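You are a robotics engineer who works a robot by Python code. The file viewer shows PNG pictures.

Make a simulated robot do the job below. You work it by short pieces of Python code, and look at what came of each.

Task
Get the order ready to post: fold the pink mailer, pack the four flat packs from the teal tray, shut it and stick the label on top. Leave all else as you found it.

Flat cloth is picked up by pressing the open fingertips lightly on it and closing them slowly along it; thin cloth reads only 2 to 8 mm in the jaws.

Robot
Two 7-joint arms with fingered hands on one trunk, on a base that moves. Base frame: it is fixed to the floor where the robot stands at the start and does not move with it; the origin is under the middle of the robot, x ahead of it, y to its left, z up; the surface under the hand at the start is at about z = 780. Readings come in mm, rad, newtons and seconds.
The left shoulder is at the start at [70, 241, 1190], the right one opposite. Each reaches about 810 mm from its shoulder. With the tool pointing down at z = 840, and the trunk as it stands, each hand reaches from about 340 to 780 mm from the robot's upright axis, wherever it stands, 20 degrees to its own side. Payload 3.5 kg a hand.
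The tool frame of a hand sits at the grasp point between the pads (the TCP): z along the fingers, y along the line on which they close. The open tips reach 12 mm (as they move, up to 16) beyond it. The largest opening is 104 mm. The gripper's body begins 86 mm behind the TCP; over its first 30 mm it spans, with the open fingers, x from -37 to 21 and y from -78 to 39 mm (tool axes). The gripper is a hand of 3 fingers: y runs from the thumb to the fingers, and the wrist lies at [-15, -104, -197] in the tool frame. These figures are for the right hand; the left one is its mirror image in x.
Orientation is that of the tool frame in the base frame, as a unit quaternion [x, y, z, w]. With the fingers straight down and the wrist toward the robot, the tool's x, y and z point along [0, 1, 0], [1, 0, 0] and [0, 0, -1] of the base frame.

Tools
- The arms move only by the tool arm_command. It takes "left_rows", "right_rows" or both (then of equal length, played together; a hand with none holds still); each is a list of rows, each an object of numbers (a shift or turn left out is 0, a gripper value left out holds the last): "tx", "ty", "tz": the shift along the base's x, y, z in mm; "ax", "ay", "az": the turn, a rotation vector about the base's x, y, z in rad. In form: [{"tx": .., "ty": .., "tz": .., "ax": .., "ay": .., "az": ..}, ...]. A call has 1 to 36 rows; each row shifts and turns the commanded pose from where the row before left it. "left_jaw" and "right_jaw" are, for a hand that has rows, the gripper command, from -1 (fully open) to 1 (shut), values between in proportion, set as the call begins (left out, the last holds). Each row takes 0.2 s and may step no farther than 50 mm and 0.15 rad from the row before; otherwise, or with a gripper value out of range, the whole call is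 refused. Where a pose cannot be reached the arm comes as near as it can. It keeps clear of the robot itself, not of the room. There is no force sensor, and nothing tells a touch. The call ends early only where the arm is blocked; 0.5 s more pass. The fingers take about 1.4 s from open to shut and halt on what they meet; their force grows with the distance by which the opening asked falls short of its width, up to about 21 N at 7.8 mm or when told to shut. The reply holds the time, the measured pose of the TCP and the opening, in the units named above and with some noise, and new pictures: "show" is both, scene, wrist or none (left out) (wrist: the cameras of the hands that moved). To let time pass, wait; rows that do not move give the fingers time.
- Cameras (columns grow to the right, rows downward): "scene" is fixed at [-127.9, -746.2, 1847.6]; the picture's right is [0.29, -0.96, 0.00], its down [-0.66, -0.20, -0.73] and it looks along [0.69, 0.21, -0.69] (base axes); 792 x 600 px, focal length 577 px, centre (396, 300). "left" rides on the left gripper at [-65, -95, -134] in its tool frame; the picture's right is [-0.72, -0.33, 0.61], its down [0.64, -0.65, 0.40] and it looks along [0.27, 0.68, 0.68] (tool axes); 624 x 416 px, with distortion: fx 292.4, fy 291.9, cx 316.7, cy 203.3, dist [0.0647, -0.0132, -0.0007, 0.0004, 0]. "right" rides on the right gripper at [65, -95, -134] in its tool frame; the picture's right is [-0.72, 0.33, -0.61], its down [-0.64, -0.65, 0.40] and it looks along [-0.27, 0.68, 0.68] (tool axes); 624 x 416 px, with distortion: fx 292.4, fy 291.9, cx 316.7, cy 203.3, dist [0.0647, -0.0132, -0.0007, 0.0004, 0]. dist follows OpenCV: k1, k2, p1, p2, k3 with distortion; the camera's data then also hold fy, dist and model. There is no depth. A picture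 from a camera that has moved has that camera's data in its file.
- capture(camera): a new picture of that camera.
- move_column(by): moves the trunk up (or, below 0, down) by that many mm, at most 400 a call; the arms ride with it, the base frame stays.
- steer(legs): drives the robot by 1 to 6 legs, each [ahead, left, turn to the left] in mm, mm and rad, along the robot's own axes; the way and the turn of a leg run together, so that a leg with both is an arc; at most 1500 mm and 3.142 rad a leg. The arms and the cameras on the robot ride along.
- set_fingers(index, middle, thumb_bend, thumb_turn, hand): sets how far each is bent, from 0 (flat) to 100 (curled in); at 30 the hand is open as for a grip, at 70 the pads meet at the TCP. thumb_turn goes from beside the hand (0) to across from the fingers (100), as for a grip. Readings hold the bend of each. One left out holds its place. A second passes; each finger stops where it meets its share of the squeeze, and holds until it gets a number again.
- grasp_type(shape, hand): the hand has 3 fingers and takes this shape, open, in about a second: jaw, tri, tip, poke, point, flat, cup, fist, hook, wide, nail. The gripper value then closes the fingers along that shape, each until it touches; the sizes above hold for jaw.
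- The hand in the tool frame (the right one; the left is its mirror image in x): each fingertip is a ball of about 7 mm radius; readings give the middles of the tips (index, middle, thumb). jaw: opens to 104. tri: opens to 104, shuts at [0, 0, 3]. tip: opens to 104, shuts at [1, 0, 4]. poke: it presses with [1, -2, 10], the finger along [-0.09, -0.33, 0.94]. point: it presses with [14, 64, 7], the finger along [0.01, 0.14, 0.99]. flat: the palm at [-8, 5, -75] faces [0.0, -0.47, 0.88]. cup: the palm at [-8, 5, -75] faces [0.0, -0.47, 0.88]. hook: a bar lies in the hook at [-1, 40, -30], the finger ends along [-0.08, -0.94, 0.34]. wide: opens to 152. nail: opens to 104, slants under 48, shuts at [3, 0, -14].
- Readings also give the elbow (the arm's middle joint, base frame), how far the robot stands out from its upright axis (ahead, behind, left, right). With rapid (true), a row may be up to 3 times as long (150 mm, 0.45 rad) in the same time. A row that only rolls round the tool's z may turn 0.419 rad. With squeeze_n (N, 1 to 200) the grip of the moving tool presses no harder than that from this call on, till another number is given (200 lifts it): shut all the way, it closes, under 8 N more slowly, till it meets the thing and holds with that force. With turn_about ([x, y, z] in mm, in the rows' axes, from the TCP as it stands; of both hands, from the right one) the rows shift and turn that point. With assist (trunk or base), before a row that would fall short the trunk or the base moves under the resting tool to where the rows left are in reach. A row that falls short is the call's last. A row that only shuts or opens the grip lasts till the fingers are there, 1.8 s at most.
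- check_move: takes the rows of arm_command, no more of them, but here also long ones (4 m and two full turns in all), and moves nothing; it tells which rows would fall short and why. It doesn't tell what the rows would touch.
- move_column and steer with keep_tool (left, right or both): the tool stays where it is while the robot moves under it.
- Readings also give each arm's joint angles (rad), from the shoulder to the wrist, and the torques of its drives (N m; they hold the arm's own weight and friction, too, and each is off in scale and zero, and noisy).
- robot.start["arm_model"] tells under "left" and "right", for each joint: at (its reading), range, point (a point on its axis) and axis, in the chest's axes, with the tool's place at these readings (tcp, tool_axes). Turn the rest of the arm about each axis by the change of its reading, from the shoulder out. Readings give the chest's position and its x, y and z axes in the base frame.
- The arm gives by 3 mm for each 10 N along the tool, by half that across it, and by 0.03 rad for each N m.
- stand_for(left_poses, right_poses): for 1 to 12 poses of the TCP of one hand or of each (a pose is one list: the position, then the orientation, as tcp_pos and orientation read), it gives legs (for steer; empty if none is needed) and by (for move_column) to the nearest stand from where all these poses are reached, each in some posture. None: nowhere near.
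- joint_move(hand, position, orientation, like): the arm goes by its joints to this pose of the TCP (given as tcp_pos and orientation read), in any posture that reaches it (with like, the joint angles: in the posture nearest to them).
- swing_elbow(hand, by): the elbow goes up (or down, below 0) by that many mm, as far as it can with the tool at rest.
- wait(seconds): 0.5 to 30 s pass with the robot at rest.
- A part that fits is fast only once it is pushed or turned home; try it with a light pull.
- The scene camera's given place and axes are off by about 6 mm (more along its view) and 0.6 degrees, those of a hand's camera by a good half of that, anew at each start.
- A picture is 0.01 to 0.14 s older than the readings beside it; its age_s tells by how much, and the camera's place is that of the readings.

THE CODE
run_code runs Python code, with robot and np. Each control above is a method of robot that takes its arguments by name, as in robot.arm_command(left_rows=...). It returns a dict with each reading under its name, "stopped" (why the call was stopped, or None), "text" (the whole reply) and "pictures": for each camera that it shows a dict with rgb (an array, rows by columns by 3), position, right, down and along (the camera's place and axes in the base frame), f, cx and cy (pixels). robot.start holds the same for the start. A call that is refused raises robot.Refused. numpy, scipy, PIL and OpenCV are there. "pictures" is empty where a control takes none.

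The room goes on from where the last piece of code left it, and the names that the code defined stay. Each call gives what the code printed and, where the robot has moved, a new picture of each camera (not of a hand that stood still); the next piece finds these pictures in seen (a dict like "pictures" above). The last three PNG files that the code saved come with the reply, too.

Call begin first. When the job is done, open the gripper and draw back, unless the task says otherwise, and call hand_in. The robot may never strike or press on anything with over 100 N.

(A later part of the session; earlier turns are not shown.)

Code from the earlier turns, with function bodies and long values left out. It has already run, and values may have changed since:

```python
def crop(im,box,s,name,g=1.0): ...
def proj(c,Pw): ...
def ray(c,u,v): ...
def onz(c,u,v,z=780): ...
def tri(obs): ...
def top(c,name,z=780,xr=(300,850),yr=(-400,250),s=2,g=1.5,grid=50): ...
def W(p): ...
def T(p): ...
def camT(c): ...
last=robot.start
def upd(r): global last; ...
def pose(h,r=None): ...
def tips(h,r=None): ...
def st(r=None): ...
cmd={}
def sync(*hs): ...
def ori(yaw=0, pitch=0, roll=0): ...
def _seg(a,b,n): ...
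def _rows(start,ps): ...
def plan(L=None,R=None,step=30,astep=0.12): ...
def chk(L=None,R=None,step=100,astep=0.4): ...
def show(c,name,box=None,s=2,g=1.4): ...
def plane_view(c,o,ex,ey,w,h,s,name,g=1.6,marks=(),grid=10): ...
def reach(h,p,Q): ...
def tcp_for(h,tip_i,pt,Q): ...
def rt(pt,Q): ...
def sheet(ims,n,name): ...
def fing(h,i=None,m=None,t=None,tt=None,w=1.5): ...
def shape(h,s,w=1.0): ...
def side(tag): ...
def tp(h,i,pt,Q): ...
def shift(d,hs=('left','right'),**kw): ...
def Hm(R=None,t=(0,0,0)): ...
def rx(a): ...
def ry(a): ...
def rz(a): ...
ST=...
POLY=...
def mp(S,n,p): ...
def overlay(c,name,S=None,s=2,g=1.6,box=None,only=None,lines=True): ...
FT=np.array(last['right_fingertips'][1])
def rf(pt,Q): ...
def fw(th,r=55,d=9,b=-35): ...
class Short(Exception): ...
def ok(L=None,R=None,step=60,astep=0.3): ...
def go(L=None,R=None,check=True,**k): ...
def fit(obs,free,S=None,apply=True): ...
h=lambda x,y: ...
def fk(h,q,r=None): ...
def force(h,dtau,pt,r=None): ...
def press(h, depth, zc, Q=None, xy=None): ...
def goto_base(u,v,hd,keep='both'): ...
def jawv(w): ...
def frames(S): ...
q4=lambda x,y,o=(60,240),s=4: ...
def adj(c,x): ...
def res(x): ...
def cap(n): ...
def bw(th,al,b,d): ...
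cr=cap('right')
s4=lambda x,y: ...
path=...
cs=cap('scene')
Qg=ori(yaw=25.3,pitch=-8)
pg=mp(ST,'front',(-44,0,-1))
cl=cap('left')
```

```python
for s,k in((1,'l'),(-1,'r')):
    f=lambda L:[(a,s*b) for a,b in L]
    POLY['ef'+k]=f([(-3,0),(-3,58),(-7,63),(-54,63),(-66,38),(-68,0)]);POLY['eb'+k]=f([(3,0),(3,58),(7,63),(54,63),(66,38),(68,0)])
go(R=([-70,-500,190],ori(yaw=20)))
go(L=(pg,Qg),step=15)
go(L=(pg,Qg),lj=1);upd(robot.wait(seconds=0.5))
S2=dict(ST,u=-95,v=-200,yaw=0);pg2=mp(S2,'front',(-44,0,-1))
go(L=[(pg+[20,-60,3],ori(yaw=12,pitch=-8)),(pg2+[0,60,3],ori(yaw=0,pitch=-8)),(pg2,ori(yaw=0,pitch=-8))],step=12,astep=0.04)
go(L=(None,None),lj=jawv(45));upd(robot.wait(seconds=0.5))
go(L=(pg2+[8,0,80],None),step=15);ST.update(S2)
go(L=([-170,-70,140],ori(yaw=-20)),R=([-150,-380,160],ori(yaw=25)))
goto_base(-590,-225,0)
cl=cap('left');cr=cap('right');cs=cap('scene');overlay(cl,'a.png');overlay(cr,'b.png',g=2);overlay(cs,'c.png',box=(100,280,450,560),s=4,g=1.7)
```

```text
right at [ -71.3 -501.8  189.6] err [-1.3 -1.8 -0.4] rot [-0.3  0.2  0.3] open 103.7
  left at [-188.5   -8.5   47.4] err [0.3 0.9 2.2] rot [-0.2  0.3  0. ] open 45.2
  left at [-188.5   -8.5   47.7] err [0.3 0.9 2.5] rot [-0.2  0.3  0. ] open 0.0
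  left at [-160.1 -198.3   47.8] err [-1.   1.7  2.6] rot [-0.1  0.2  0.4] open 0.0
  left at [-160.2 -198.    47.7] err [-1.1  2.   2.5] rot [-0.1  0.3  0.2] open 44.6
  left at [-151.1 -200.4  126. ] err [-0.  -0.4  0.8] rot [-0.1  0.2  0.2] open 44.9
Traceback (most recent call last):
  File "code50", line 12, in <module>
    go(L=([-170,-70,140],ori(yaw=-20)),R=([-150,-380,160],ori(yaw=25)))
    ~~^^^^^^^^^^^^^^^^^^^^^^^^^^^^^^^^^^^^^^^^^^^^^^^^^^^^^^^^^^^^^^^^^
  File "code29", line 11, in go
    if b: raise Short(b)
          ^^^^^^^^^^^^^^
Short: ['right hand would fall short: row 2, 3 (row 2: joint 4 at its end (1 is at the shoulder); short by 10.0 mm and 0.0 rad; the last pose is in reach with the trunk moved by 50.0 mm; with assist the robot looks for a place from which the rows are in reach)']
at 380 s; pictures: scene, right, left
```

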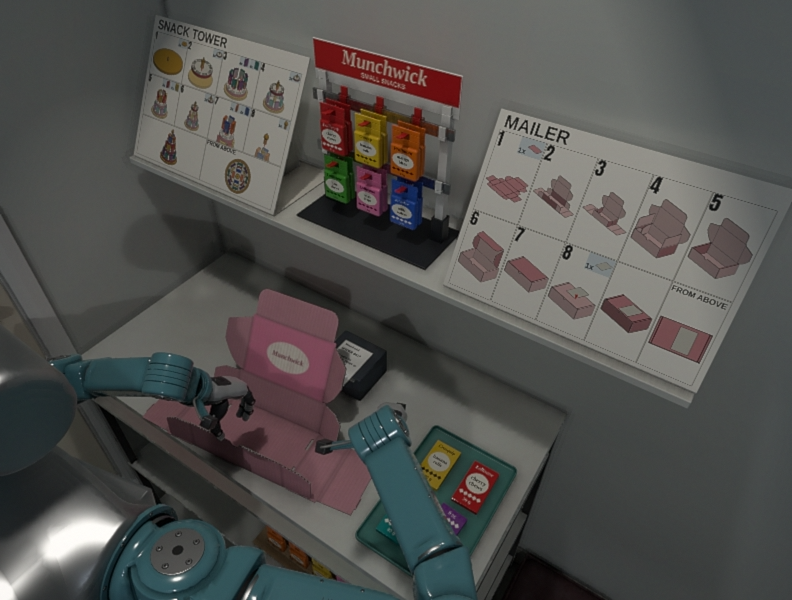

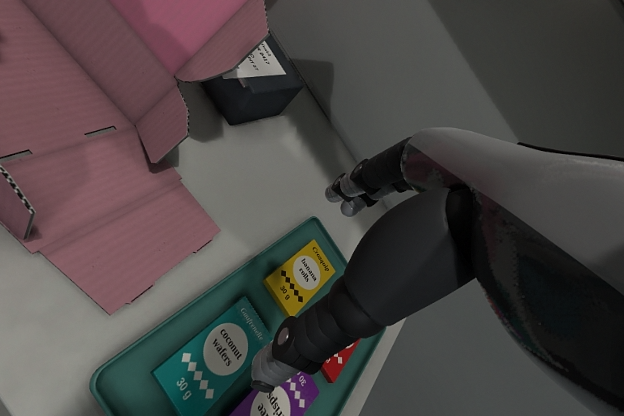

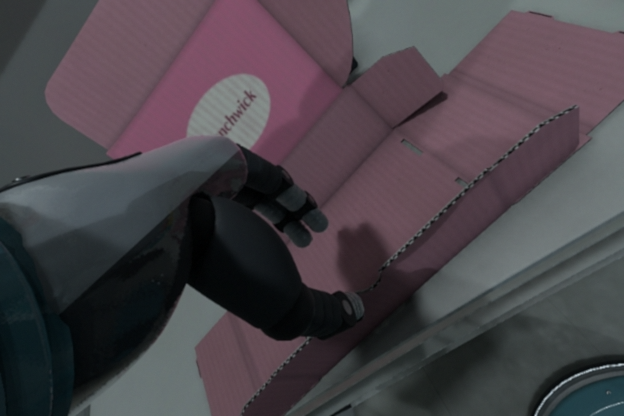

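```python
goto_base(-590,-225,0)
r=upd(robot.move_column(by=40));sync()
go(L=([-160,-60,150],ori(yaw=-20)),R=([-160,-370,150],ori(yaw=25)));st()
cl=cap('left');cr=cap('right');cs=cap('scene');overlay(cl,'a.png');overlay(cr,'b.png',g=2);overlay(cs,'c.png',box=(100,280,450,560),s=4,g=1.7)
```

```text
base None [-591.2 -225. ] 0.1 elbows [-274.8   67.3  226.9] [-376.6 -734.7  390.3]
  left at [-157.8  -59.5  150. ] err [ 2.2  0.5 -0. ] rot [-0.3 -0.1 -0.2] open 45.0
  right at [-161.  -368.3  150.4] err [-1.   1.7  0.4] rot [-0.  -0.  -0.3] open 103.7
t 386.0 stopped None robot [-591.2 -225. ] -15.4 chest [-551.1 -226.   441. ]
left [-157.8  -59.5  150. ] y [0.94, -0.35, 0.0] z [0.0, -0.01, -1.0] jaw open 45.0 elb [-403.1  201.3  236.9] q [0.58, 0.72, -0.64, 2.28, 0.58, -1.51, 0.61]
   tips [[-131.0, -74.2, 146.2], [-126.2, -58.7, 145.8], [-186.3, -48.5, 146.8]] bend [53.0, 53.0, 52.0, 100.0]
right [-161.  -368.3  150.4] y [0.91, 0.42, 0.0] z [0.0, 0.0, -1.0] jaw open 103.7 elb [-362.  -677.4  303.6] q [0.94, 0.86, -1.08, 2.27, 0.67, -1.33, 0.82]
   tips [[-111.3, -339.4, 148.0], [-103.0, -353.6, 147.4], [-215.2, -393.5, 148.1]] bend [30.0, 30.0, 30.0, 97.0]
at 386 s; pictures: scene, right, left, a.png, b.png, c.png
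```

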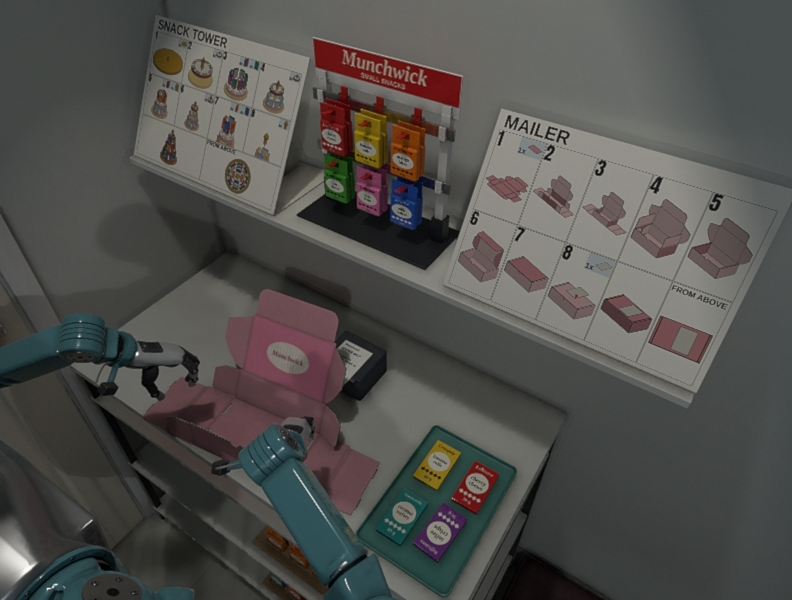

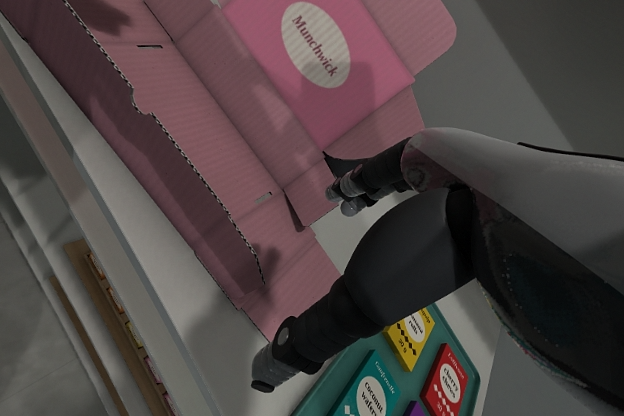

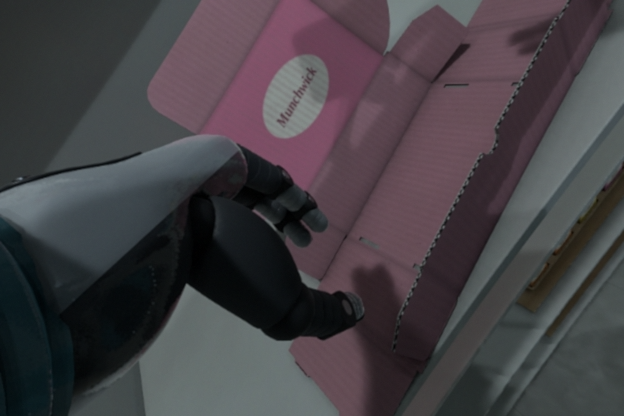

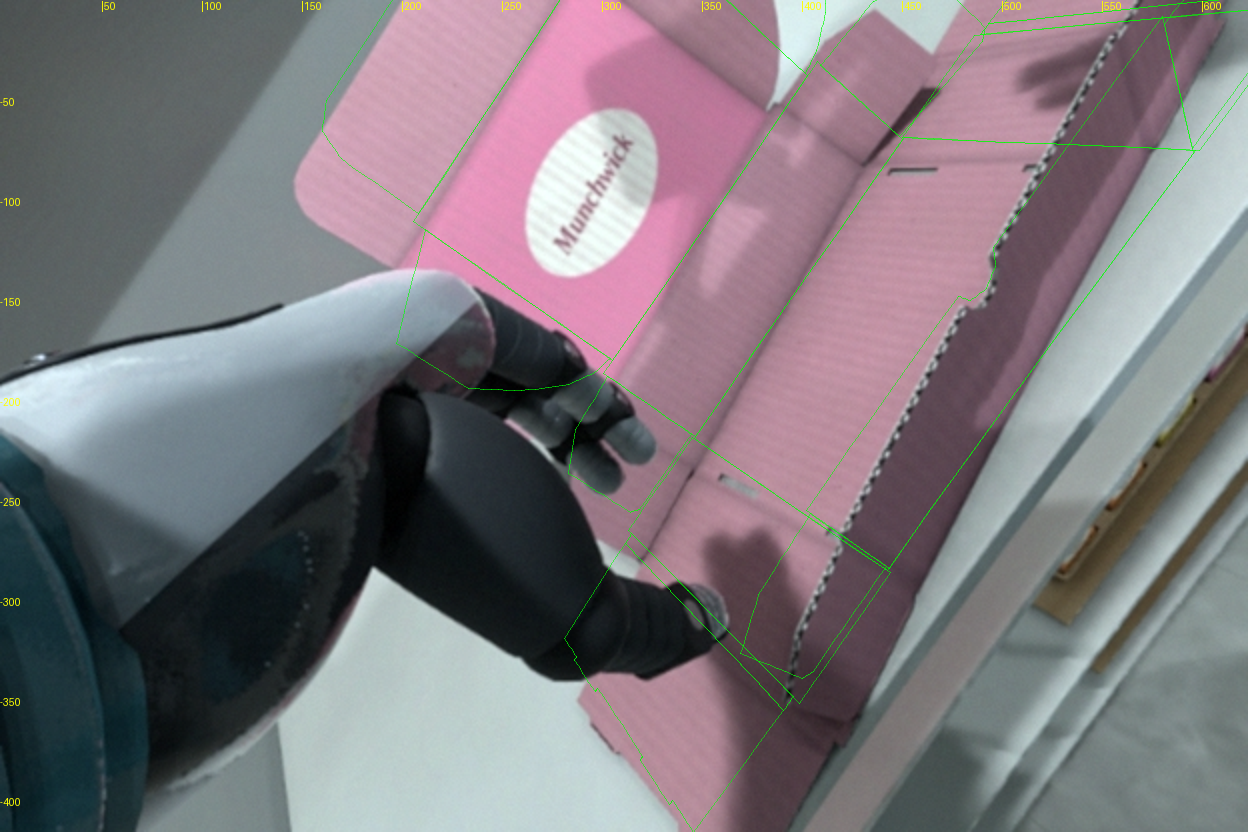

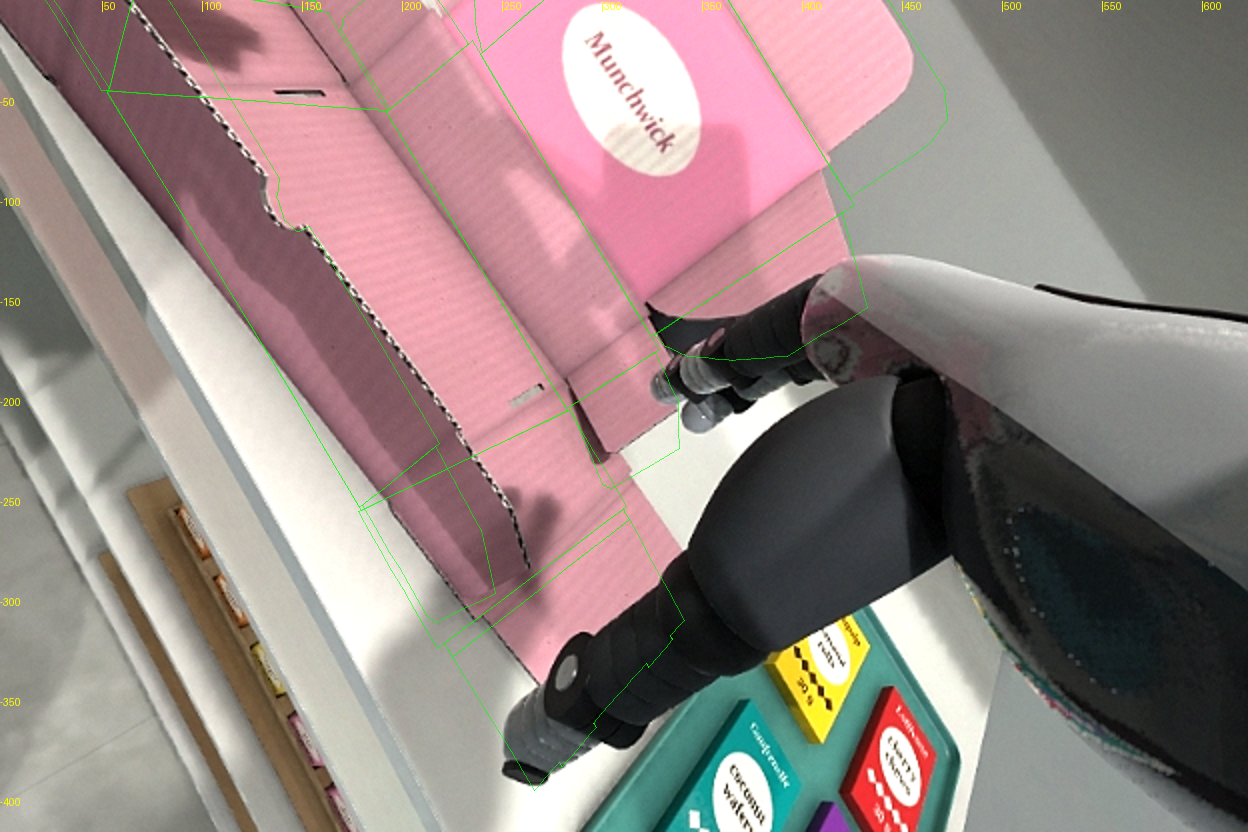

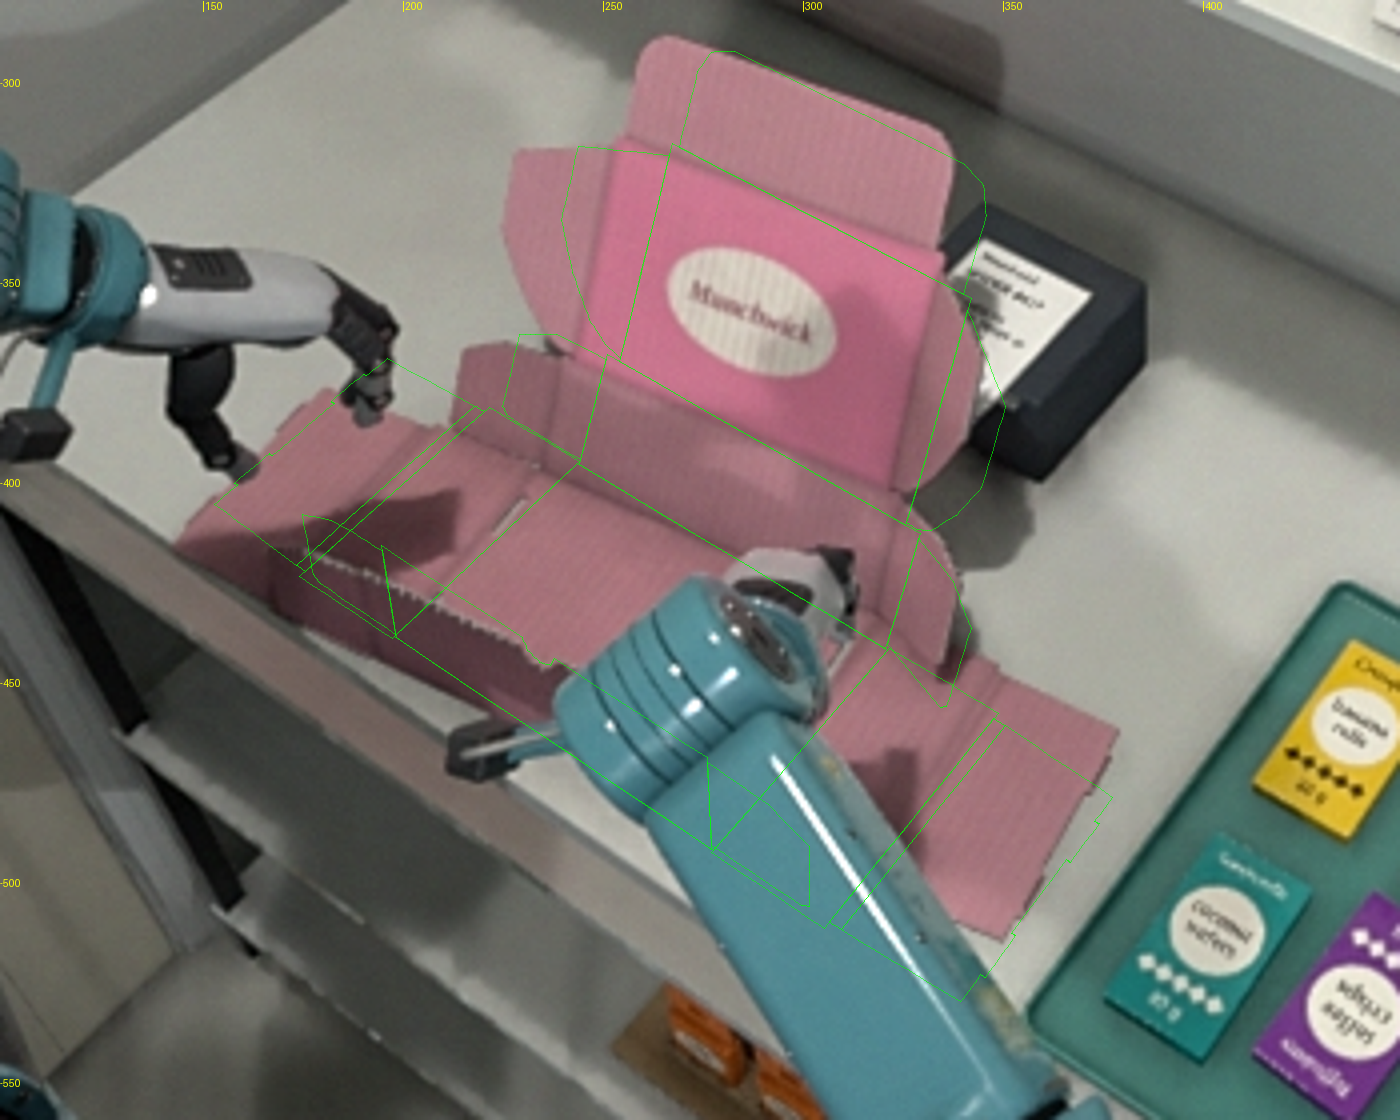

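```python
s4=lambda x,y:q4(x,y,(100,280),4)
fit([(cl,'base',(69.5,-113),h(863,164)),(cl,'base',(69.5,113),h(693,471)),(cl,'il',(64,70),h(580,700)),(cl,'front',(-71.5,11),h(965,308)),(cl,'fl',(107,62),h(297,200)),(cl,'ebr',(54,-63),h(876,12)),
 (cr,'base',(69.5,-113),h(568,378)),(cr,'lid',(135,-102),h(830,160)),(cr,'front',(-71.5,-11),h(305,228)),(cr,'efr',(-54,-63),h(527,568)),(cr,'lid',(0,-102),h(648,304)),
 (cs,'lid',(135,102),s4(617,137)),(cs,'lid',(135,-102),s4(943,252)),(cs,'ir',(64,-70),s4(1119,733)),(cs,'ir',(-64,-70),s4(1003,939)),(cs,'fl',(107,62),s4(516,150))][:4]+[
 (cr,'base',(69.5,-113),h(568,378)),(cr,'lid',(135,-102),h(830,160)),(cr,'front',(-71.5,-11),h(305,228)),(cr,'efr',(-54,-63),h(527,568)),(cr,'lid',(0,-102),h(648,304)),(cl,'ebr',(54,-63),h(876,12)),
 (cs,'lid',(135,102),s4(617,137)),(cs,'lid',(135,-102),s4(943,252)),(cs,'ir',(64,-70),s4(1119,733)),(cs,'ir',(-64,-70),s4(1003,939)),(cs,'fl',(107,62),s4(516,150))],['u','v','yaw','front','back','lid','ebr'])
overlay(cr,'b.png',g=2)
```

```text
{'u': -94.4, 'v': -191.0, 'yaw': 7.3, 'front': 95.2, 'back': 64.0, 'lid': -8.7, 'ebr': 19.5} res [ 1.6 -1.1  0.   0.  -1.9 -0.2  1.4 -3.9 -0.1  0.8 -0.3 -0.3 -0.4 -2.   1.6 -2.8 -2.8 -1.6 -1.1 -3.2  0.5 -0.1 -0.6  1.3 -0.1 -0.7 -1.   0.4  0.4 -0.2]
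at 386 s; pictures: b.png
```

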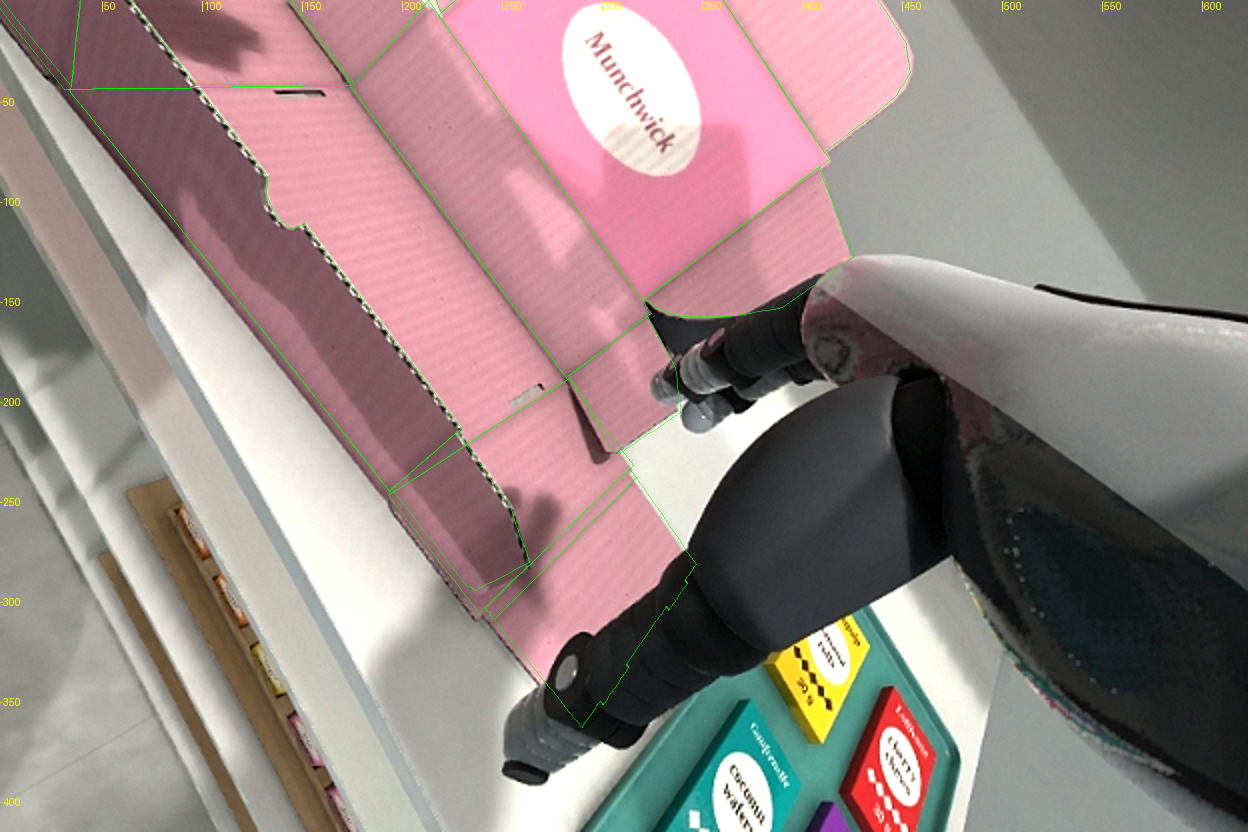

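```python
ST.update(back=62,lid=-5.5)
goto_base(-565,-235,0)
upd(robot.move_column(by=80));sync()
def my(y=0,pitch=0,roll=0): return ori(yaw=ST['yaw']+y,pitch=pitch,roll=roll)
ph=mp(ST,'base',(0,228))
go(L=([ph[0],ph[1],60],my(-20)),lj=jawv(90));print(T(last['left_elbow']))
press('left',7,14)
JT=np.array([-2.5,59,3.5])
def rj(pt,Q): return (np.asarray(pt,float)-Q.apply(JT),Q)
def tk(back,lid,tuck,at=35,d=9,b=-45): return mp(dict(ST,back=back,lid=lid,tuck=tuck),'tuck',(at,b,-d))
top0=mp(ST,'tuck',(65,-45));print(top0)
pre=[rj([-40,-300,280],my(20)),rj(top0+[20,0,40],my(15)),rj(top0+[20,0,-28],my(15))]
seq=[(62,0,0),(72,8,3),(82,14,5),(92,17,6),(100,18,6),(108,18,6),(117,18,6)]
def tkp(s):
    e=mp(dict(ST,back=s[0],lid=s[1],tuck=s[2]),'tuck',(65,-45));ang=sum(s)
    return e+[13,1.5,-28] if ang<85 else tk(*s)
path=[rj(tkp(s),my(15+i*5)) for i,s in enumerate(seq)]
for p in pre+path:print(p[0]+p[1].apply(JT),reach('right',*p))
print(ok(R=pre+path))
```

```text
base None [-566.6 -230. ] -0.3 elbows [-397.1  205.5  239.1] [-339.  -684.3  294.6]
  left at [-122.3   33.2   59.5] err [ 1.1 -1.9 -0.5] rot [ 0.3 -0.2 -0. ] open 89.2
[-464.3  201.6  298.4]
 press left [-119.4   36.3   13.2] give [2.4 0.9 6.2] F [  5.1  -1.6 -19.2] [36.0, 37.0, 36.0, 98.0]
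[ 122.8 -208.5  231. ]
[ -40. -300.  280.] (360, array([-179.1, -385.9,  480.5]))
[ 142.8 -208.5  271. ] (560, array([  -3.3, -282. ,  471.5]))
[ 142.8 -208.5  203. ] (570, array([  -3.3, -282. ,  403.5]))
[ 119.5 -209.1  212.8] (546, array([ -26.6, -282.6,  413.3]))
[  46.1 -218.5  238.5] (473, array([ -93. , -304.4,  439. ]))
[ -21.8 -227.1  242.1] (410, array([-152.9, -324.7,  442.6]))
[ -72.4 -233.5  235.6] (367, array([-194.5, -342.3,  436.1]))
[-106.9 -238.   224.7] (343, array([-219. , -356.9,  425.2]))
[-136.8 -241.8  210.3] (326, array([-238.2, -370.1,  410.8]))
[-167.8 -245.8  189.2] (313, array([-257.6, -382.4,  389.7]))
[]
at 393 s; pictures: scene, right, left
```

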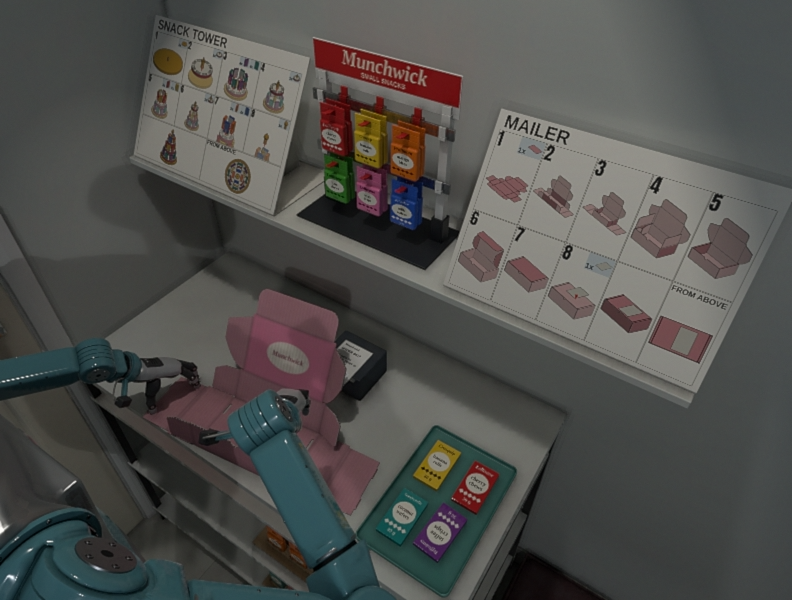

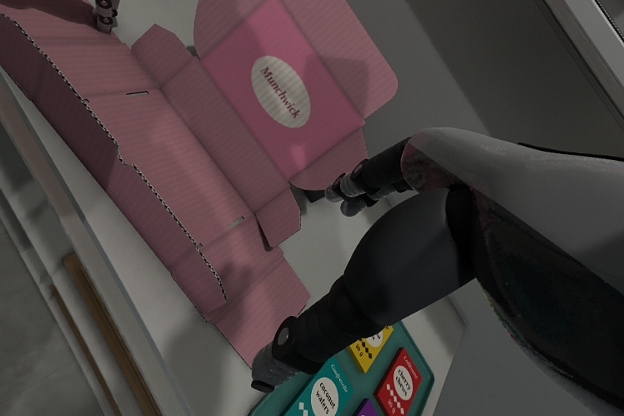

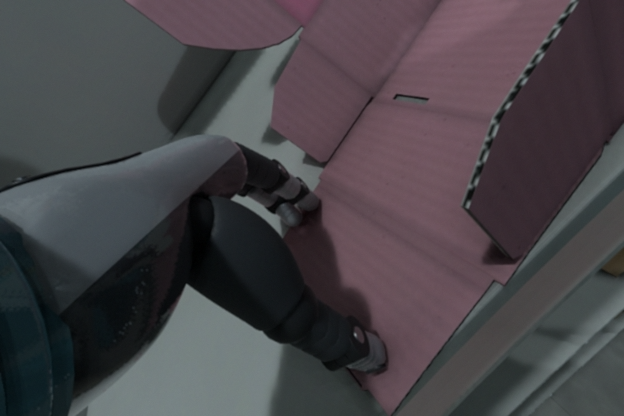

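```python
cr=cap('right');cs=cap('scene')
show(cr,'a.png',box=(500,0,624,120),s=6,g=1.8);show(cs,'b.png',box=(380,230,520,330),s=6,g=1.5)
def uz(obs):
    A=[];b=[]
    for c,u,v in obs:
        o,d=ray(c,u,v);n=np.array([d[2],-d[0]]);n/=np.linalg.norm(n);A.append(n);b.append(n@o[[0,2]])
    return np.linalg.lstsq(np.array(A),np.array(b),rcond=None)[0]
for p in ((594,0),(580,0),(572,0)):print(p,uz([(cs,430,291),(cr,*p)]))
```

```text
(594, 0) [127.9 399.7]
(580, 0) [133.9 393.7]
(572, 0) [137.5 390. ]
at 393 s; pictures: a.png, b.png
```

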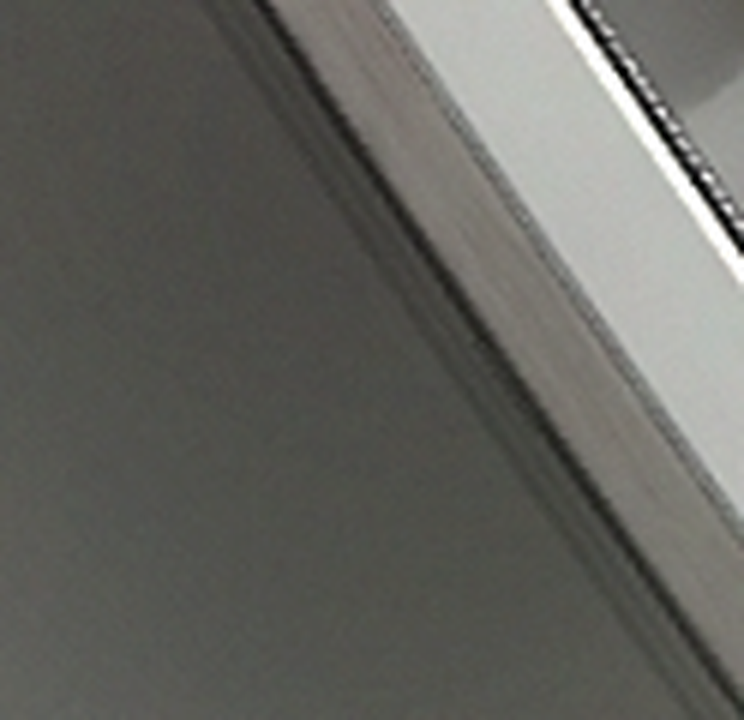

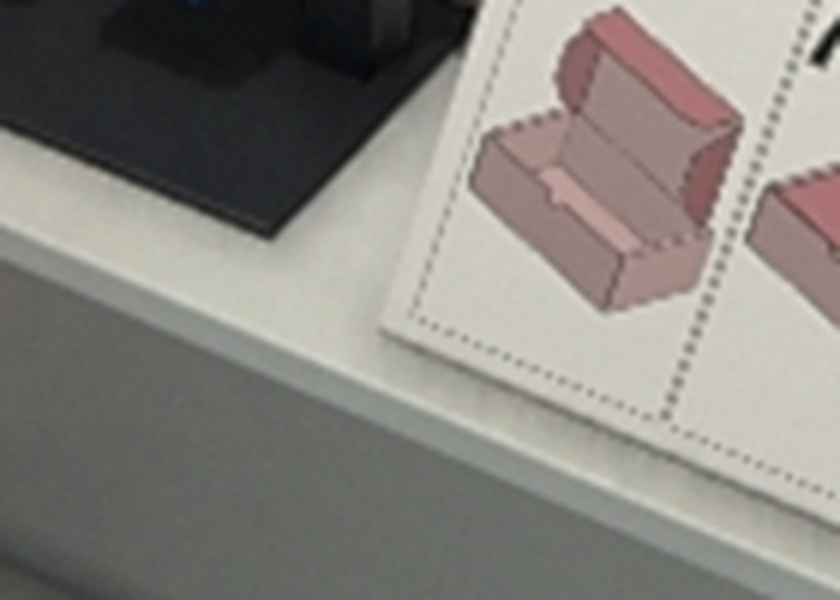

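```python
pre=[rj([-40,-300,270],my(20)),rj(top0+[-40,0,28],my(15)),rj(top0+[18,0,24],my(15)),rj(top0+[18,0,-26],my(15))]
go(R=pre[:3]);sync('right');go(R=pre[3],step=10)
go(R=path[:5],step=10,astep=0.04);upd(robot.wait(seconds=2))
S=dict(ST,back=100,lid=18,tuck=6)
cl=cap('left');cs=cap('scene');overlay(cl,'a.png',S);overlay(cs,'c.png',S,box=(100,280,450,560),s=4,g=1.7)
```

```text
right at [  83.3 -229.8  259.7] err [-2.  -1.2  1.2] rot [ 0.1 -0.1  0.3] open 103.7
  right at [  85.  -227.7  209.3] err [-0.3  0.9  0.8] rot [ 0.1 -0.3  0.2] open 103.7
  right at [-152.5 -276.1  228.5] err [-0.3 -0.3  0.3] rot [-0.1 -0.2 -0.2] open 104.1
at 406 s; pictures: scene, right, a.png, c.png
```

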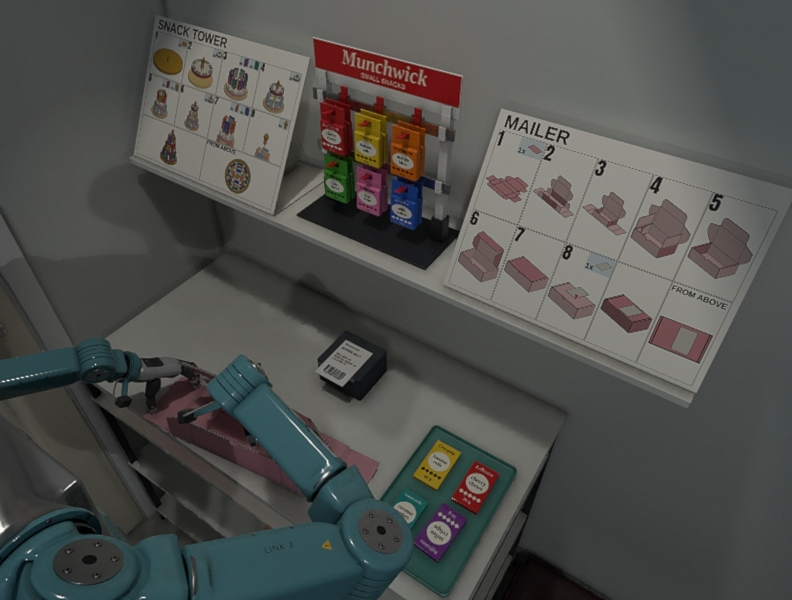

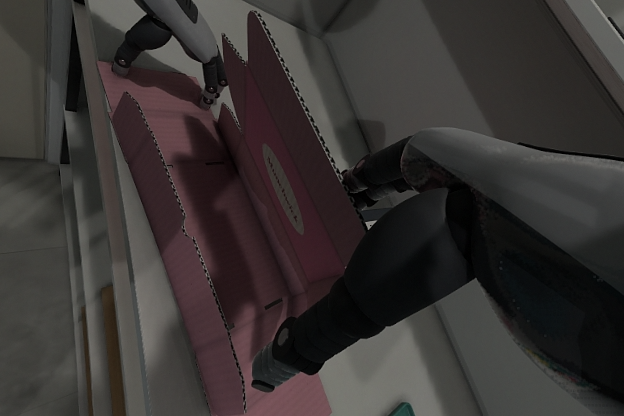

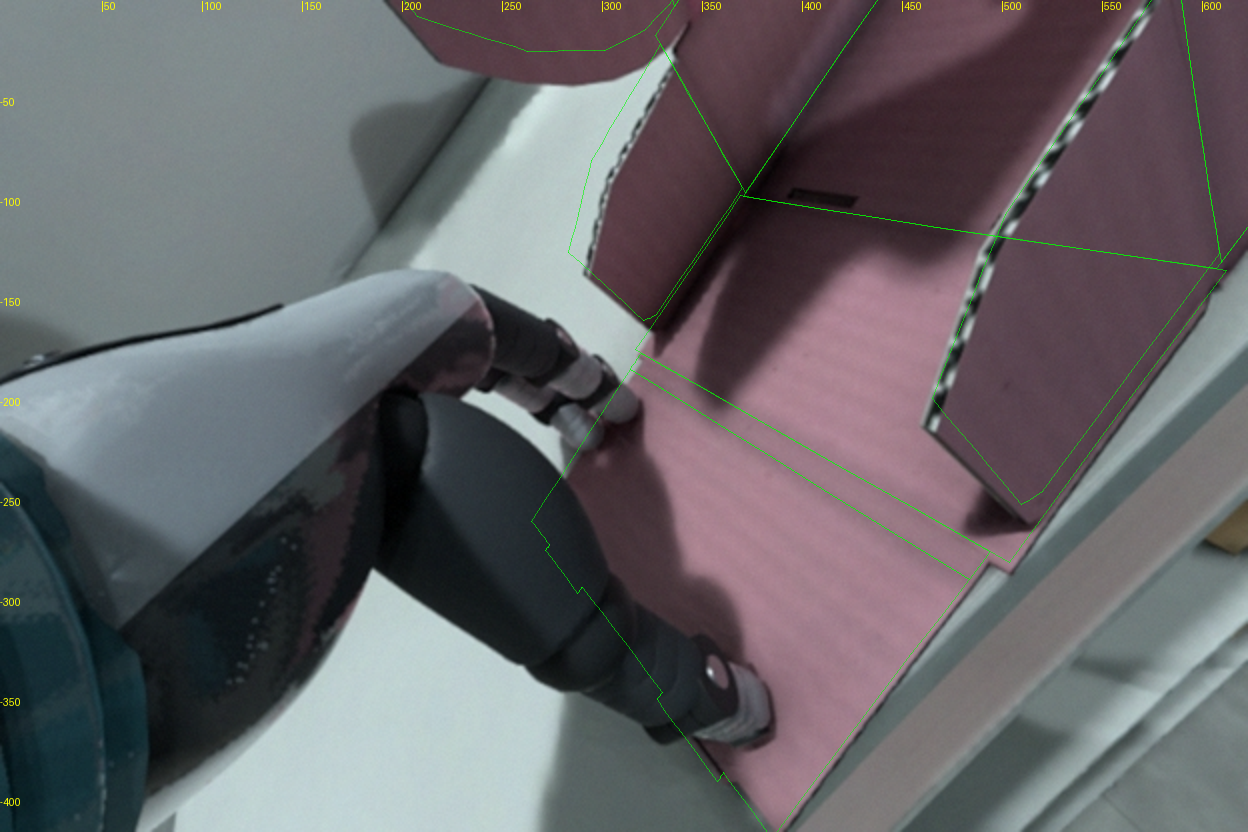

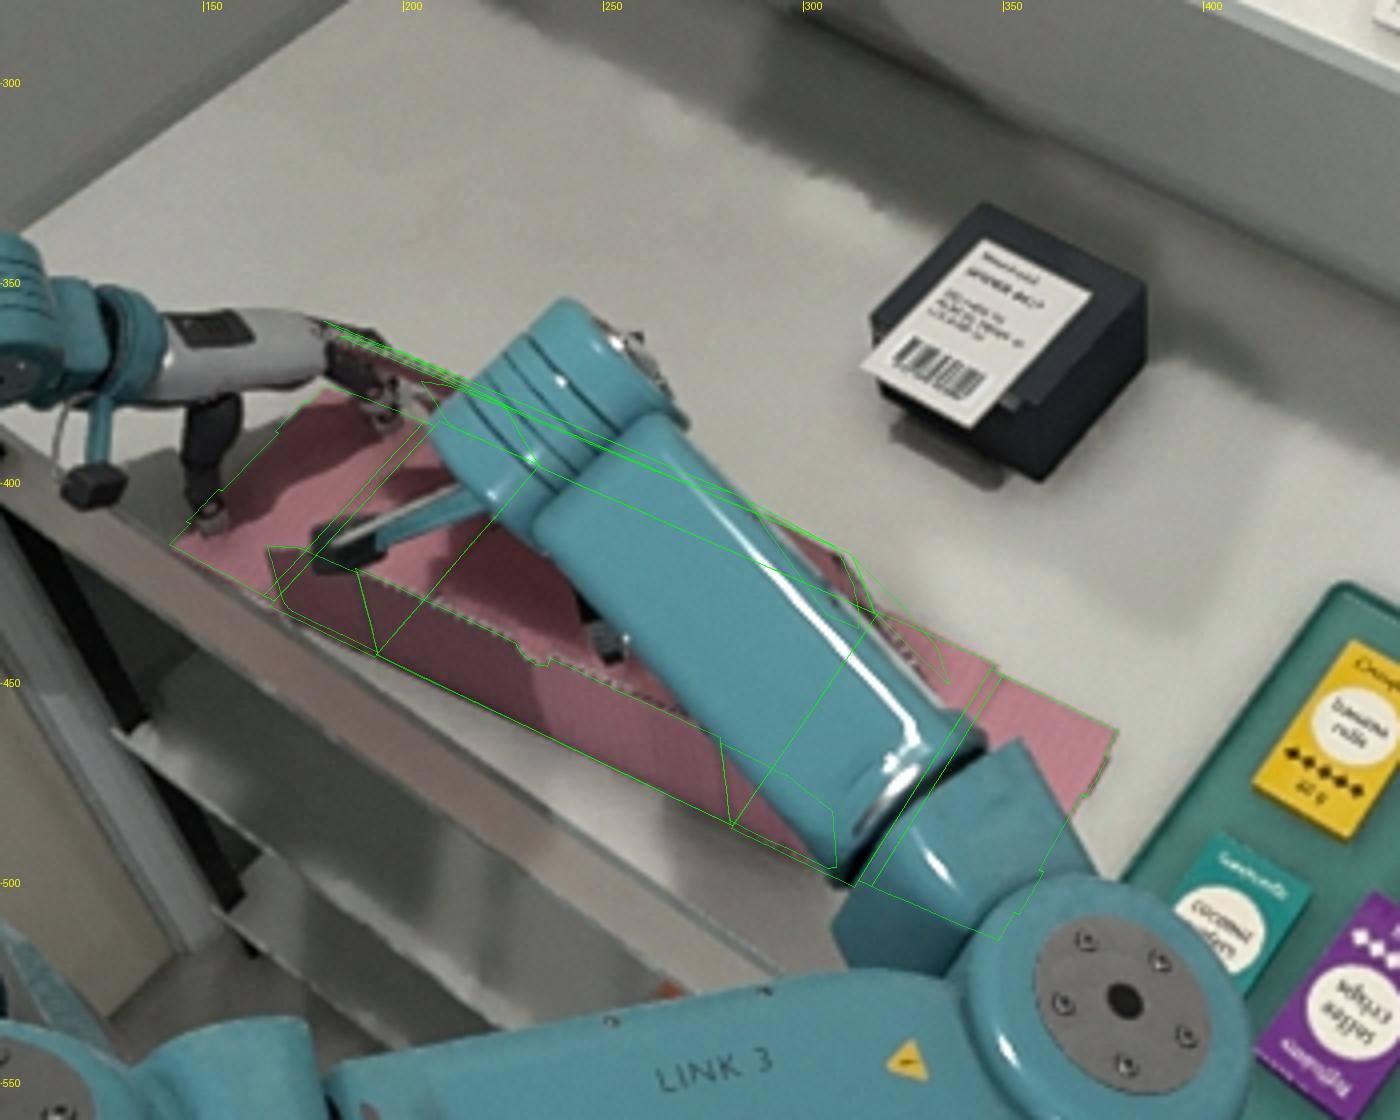

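```python
o=fit([(cl,'ebl',(54,63),h(587,273)),(cl,'ebl',(68,0),h(675,52)),(cl,'ebl',(3,63),h(655,332)),(cl,'sl',(-71,72),h(1012,572)),(cl,'sl',(71,72),h(640,356))],['u','v','back'],S=S,apply=False)
go(R=[rj(tkp((106,18,6)),my(40)),rj(tkp((111,18,6)),my(42))],step=6,astep=0.03);upd(robot.wait(seconds=6))
cl=cap('left');overlay(cl,'a.png',dict(S,u=o['u'],v=o['v'],back=116))
go(R=[rj(tkp(s),my(35)) for s in((104,14,5),(96,8,3),(90,0,0))]+[rj(tkp((90,0,0))+[25,0,0],my(30))],step=10)
cl=cap('left');overlay(cl,'b.png',dict(S,u=o['u'],v=o['v'],back=90,lid=0,tuck=0));cr=cap('right');overlay(cr,'c.png',dict(S,back=90,lid=0,tuck=0),g=2)
```

```text
{'u': -96.2, 'v': -189.5, 'back': 106.9} res [-3.  -4.   2.9  0.6 -2.7 -0.7  0.7  0.9 -2.3 -0.6]
  right at [-187.2 -286.5  208. ] err [ 0.7 -0.3  0.7] rot [-0.1 -0.4 -0.2] open 101.4
  right at [ -34.9 -259.9  245.5] err [-0.6 -0.4 -0.5] rot [ 0.1 -0.  -0.2] open 103.7
at 418 s; pictures: scene, right, a.png, b.png, c.png
```

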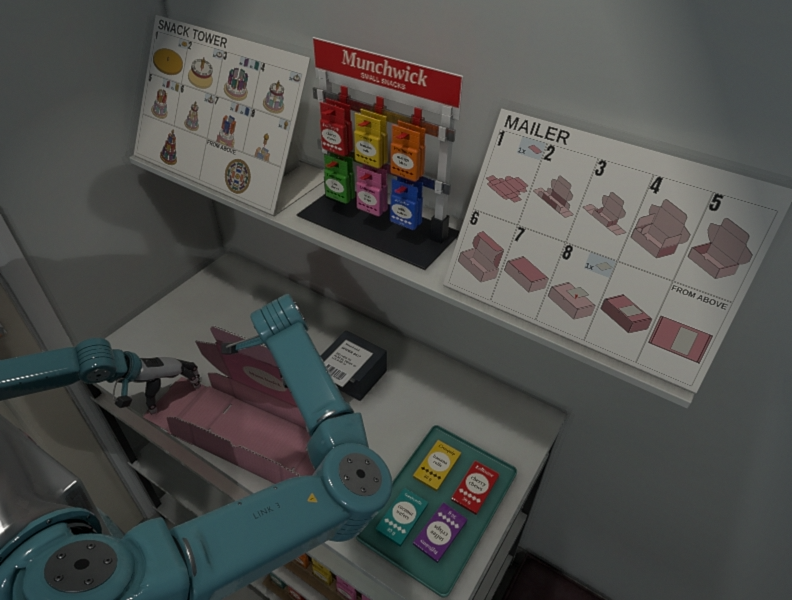

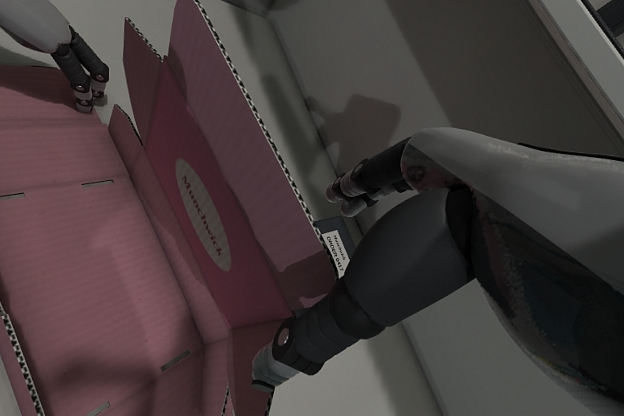

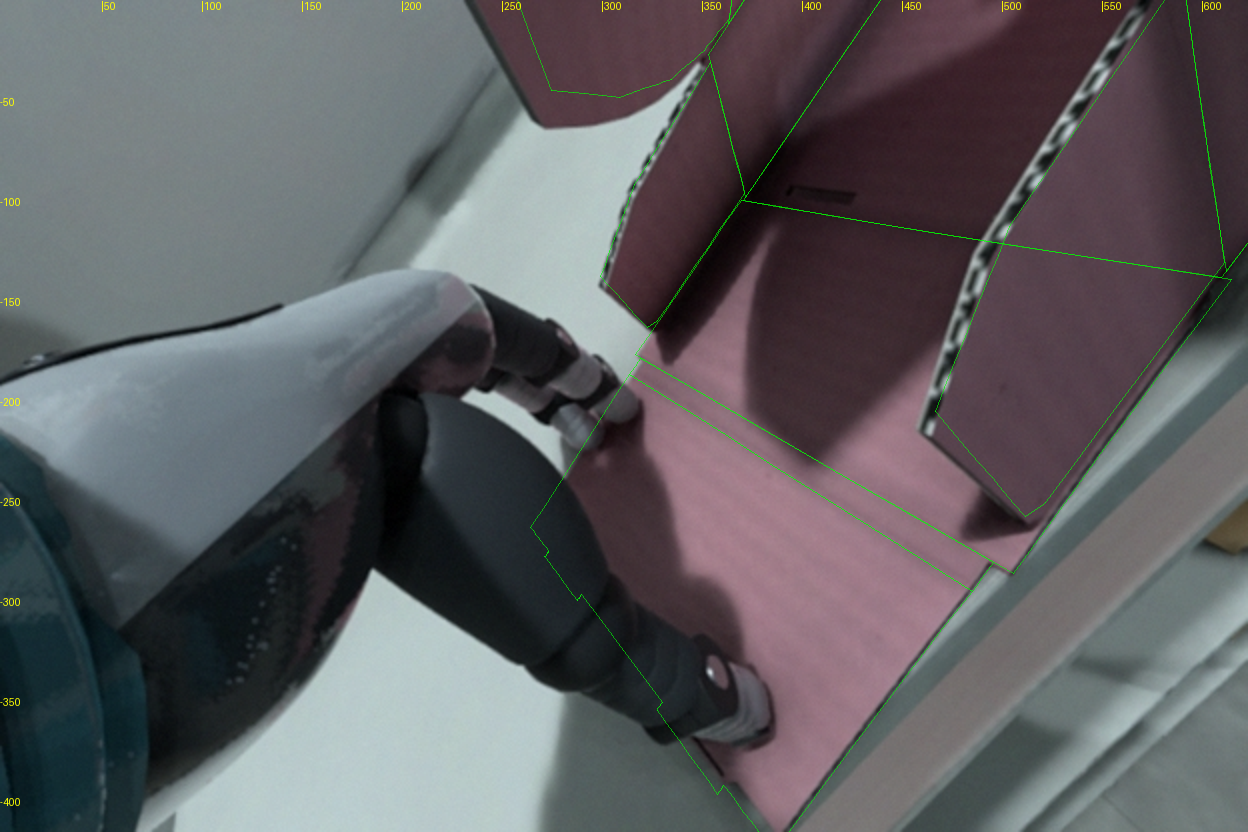

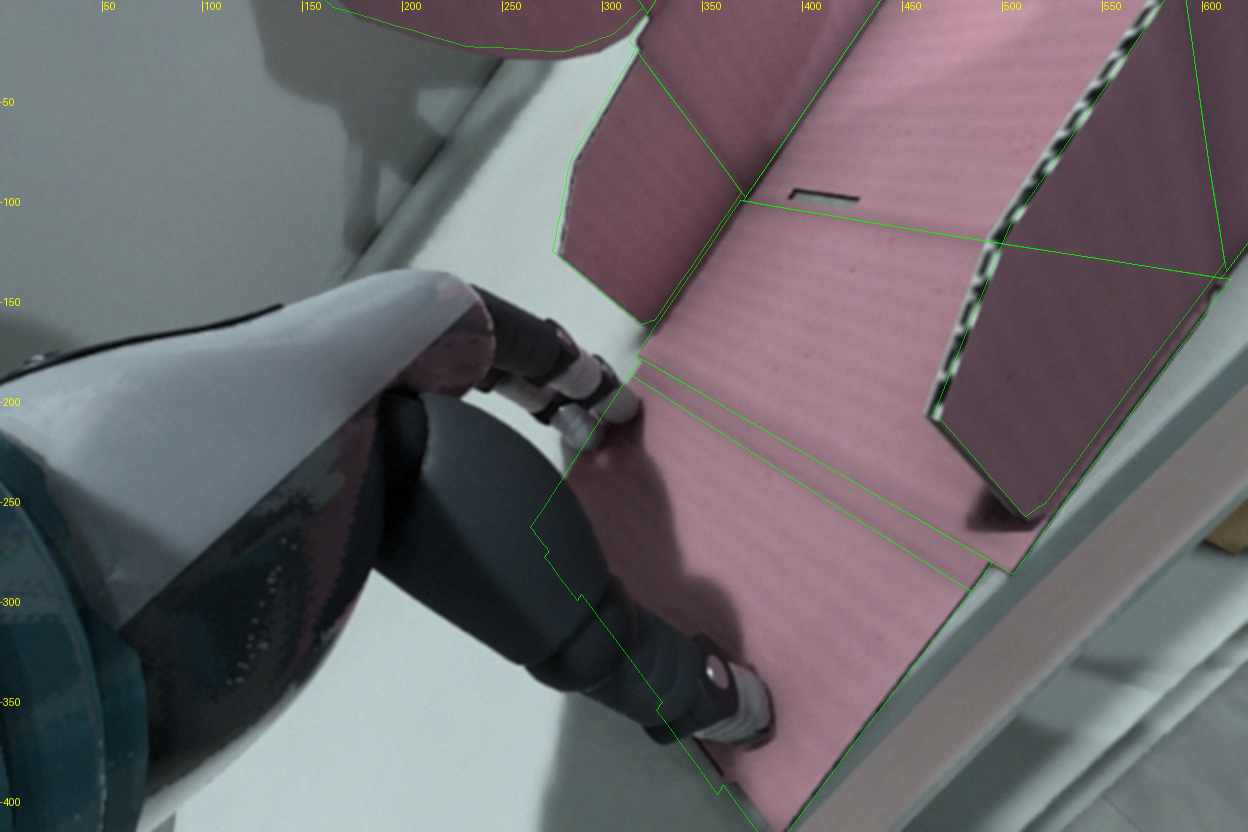

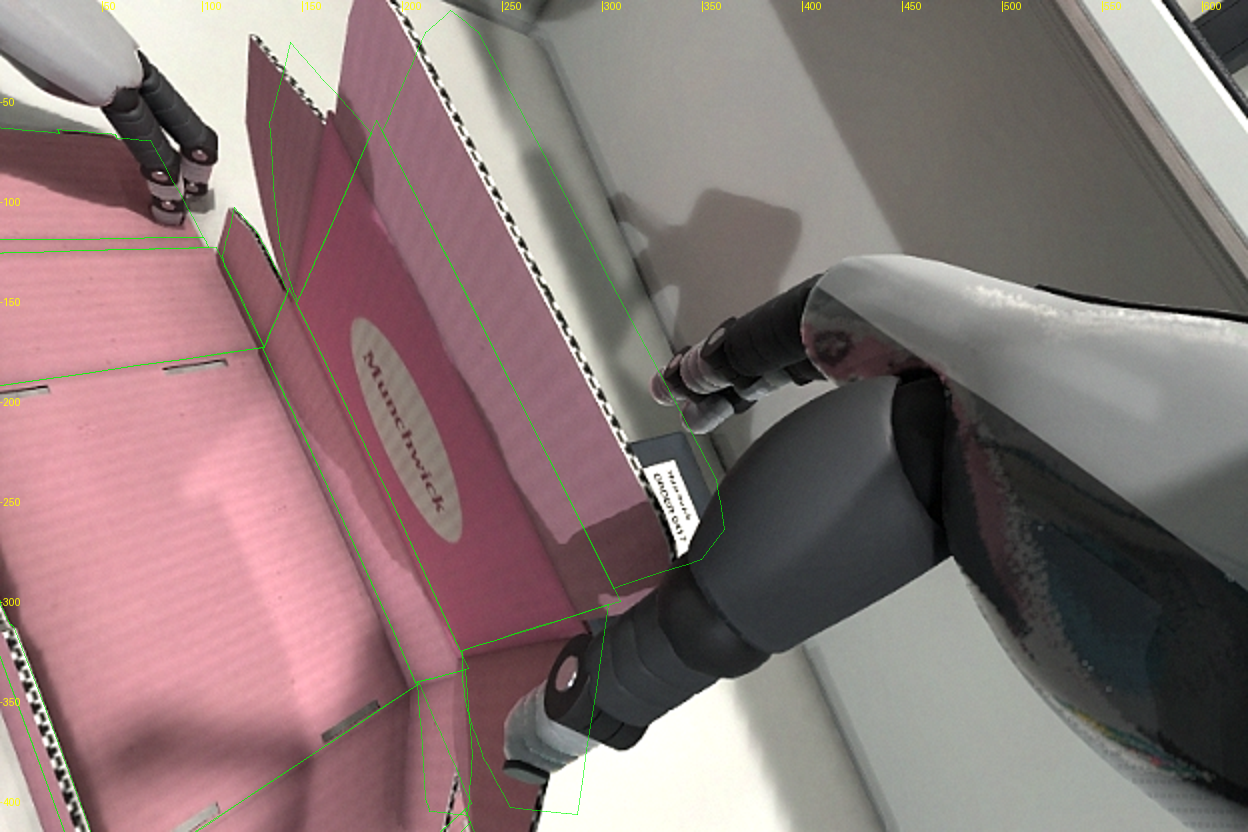

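```python
ST.update(back=90.5,lid=7,tuck=0,front=97,u=-95.5,v=-190)
shift([-15,0,60],hs=['right']);shift([-130,-30,0],hs=['right'])
Qw=my(25)
def fi(th,r=52,d=8,b=-30): return mp(dict(ST,front=th),'front',(-r,b,d))
go(R=[rj(fi(97,d=22)+[0,0,70],Qw)]);sync('right')
go(R=[rj(fi(97,d=22),Qw)],step=15)
go(R=[rj(fi(t),Qw) for t in (97,85,75,67)],step=6);upd(robot.wait(seconds=5))
cl=cap('left');overlay(cl,'a.png',dict(ST,front=67))
go(R=[rj(fi(t),Qw) for t in (80,97)]+[rj(fi(97,d=22),Qw)],step=8)
cl=cap('left');overlay(cl,'b.png',dict(ST,front=90));cr=cap('right');overlay(cr,'c.png',dict(ST,front=90),g=2)
```

```text
right at [ -48.8 -259.3  306.4] err [0.4 0.1 0.4] rot [ 0.1 -0.3 -0.2] open 103.7
  right at [-179.7 -291.4  305.3] err [-0.4 -2.  -0.7] rot [ 0.1 -0.3 -0.2] open 103.7
  right at [-184.1 -253.4  122.3] err [-0.2  1.  -1.6] rot [-0.3 -0.   0. ] open 103.7
  right at [-184.2 -253.4   55.4] err [-0.3  1.   1.5] rot [ 0.4 -0.   0. ] open 103.7
  right at [-224.6 -259.4   57.7] err [0.1 0.3 1.7] rot [ 0.4 -0.   0. ] open 103.8
  right at [-183.7 -253.2   55.7] err [0.2 1.2 1.8] rot [ 0.5 -0.1 -0.1] open 101.8
at 433 s; pictures: scene, right, a.png, b.png, c.png
```

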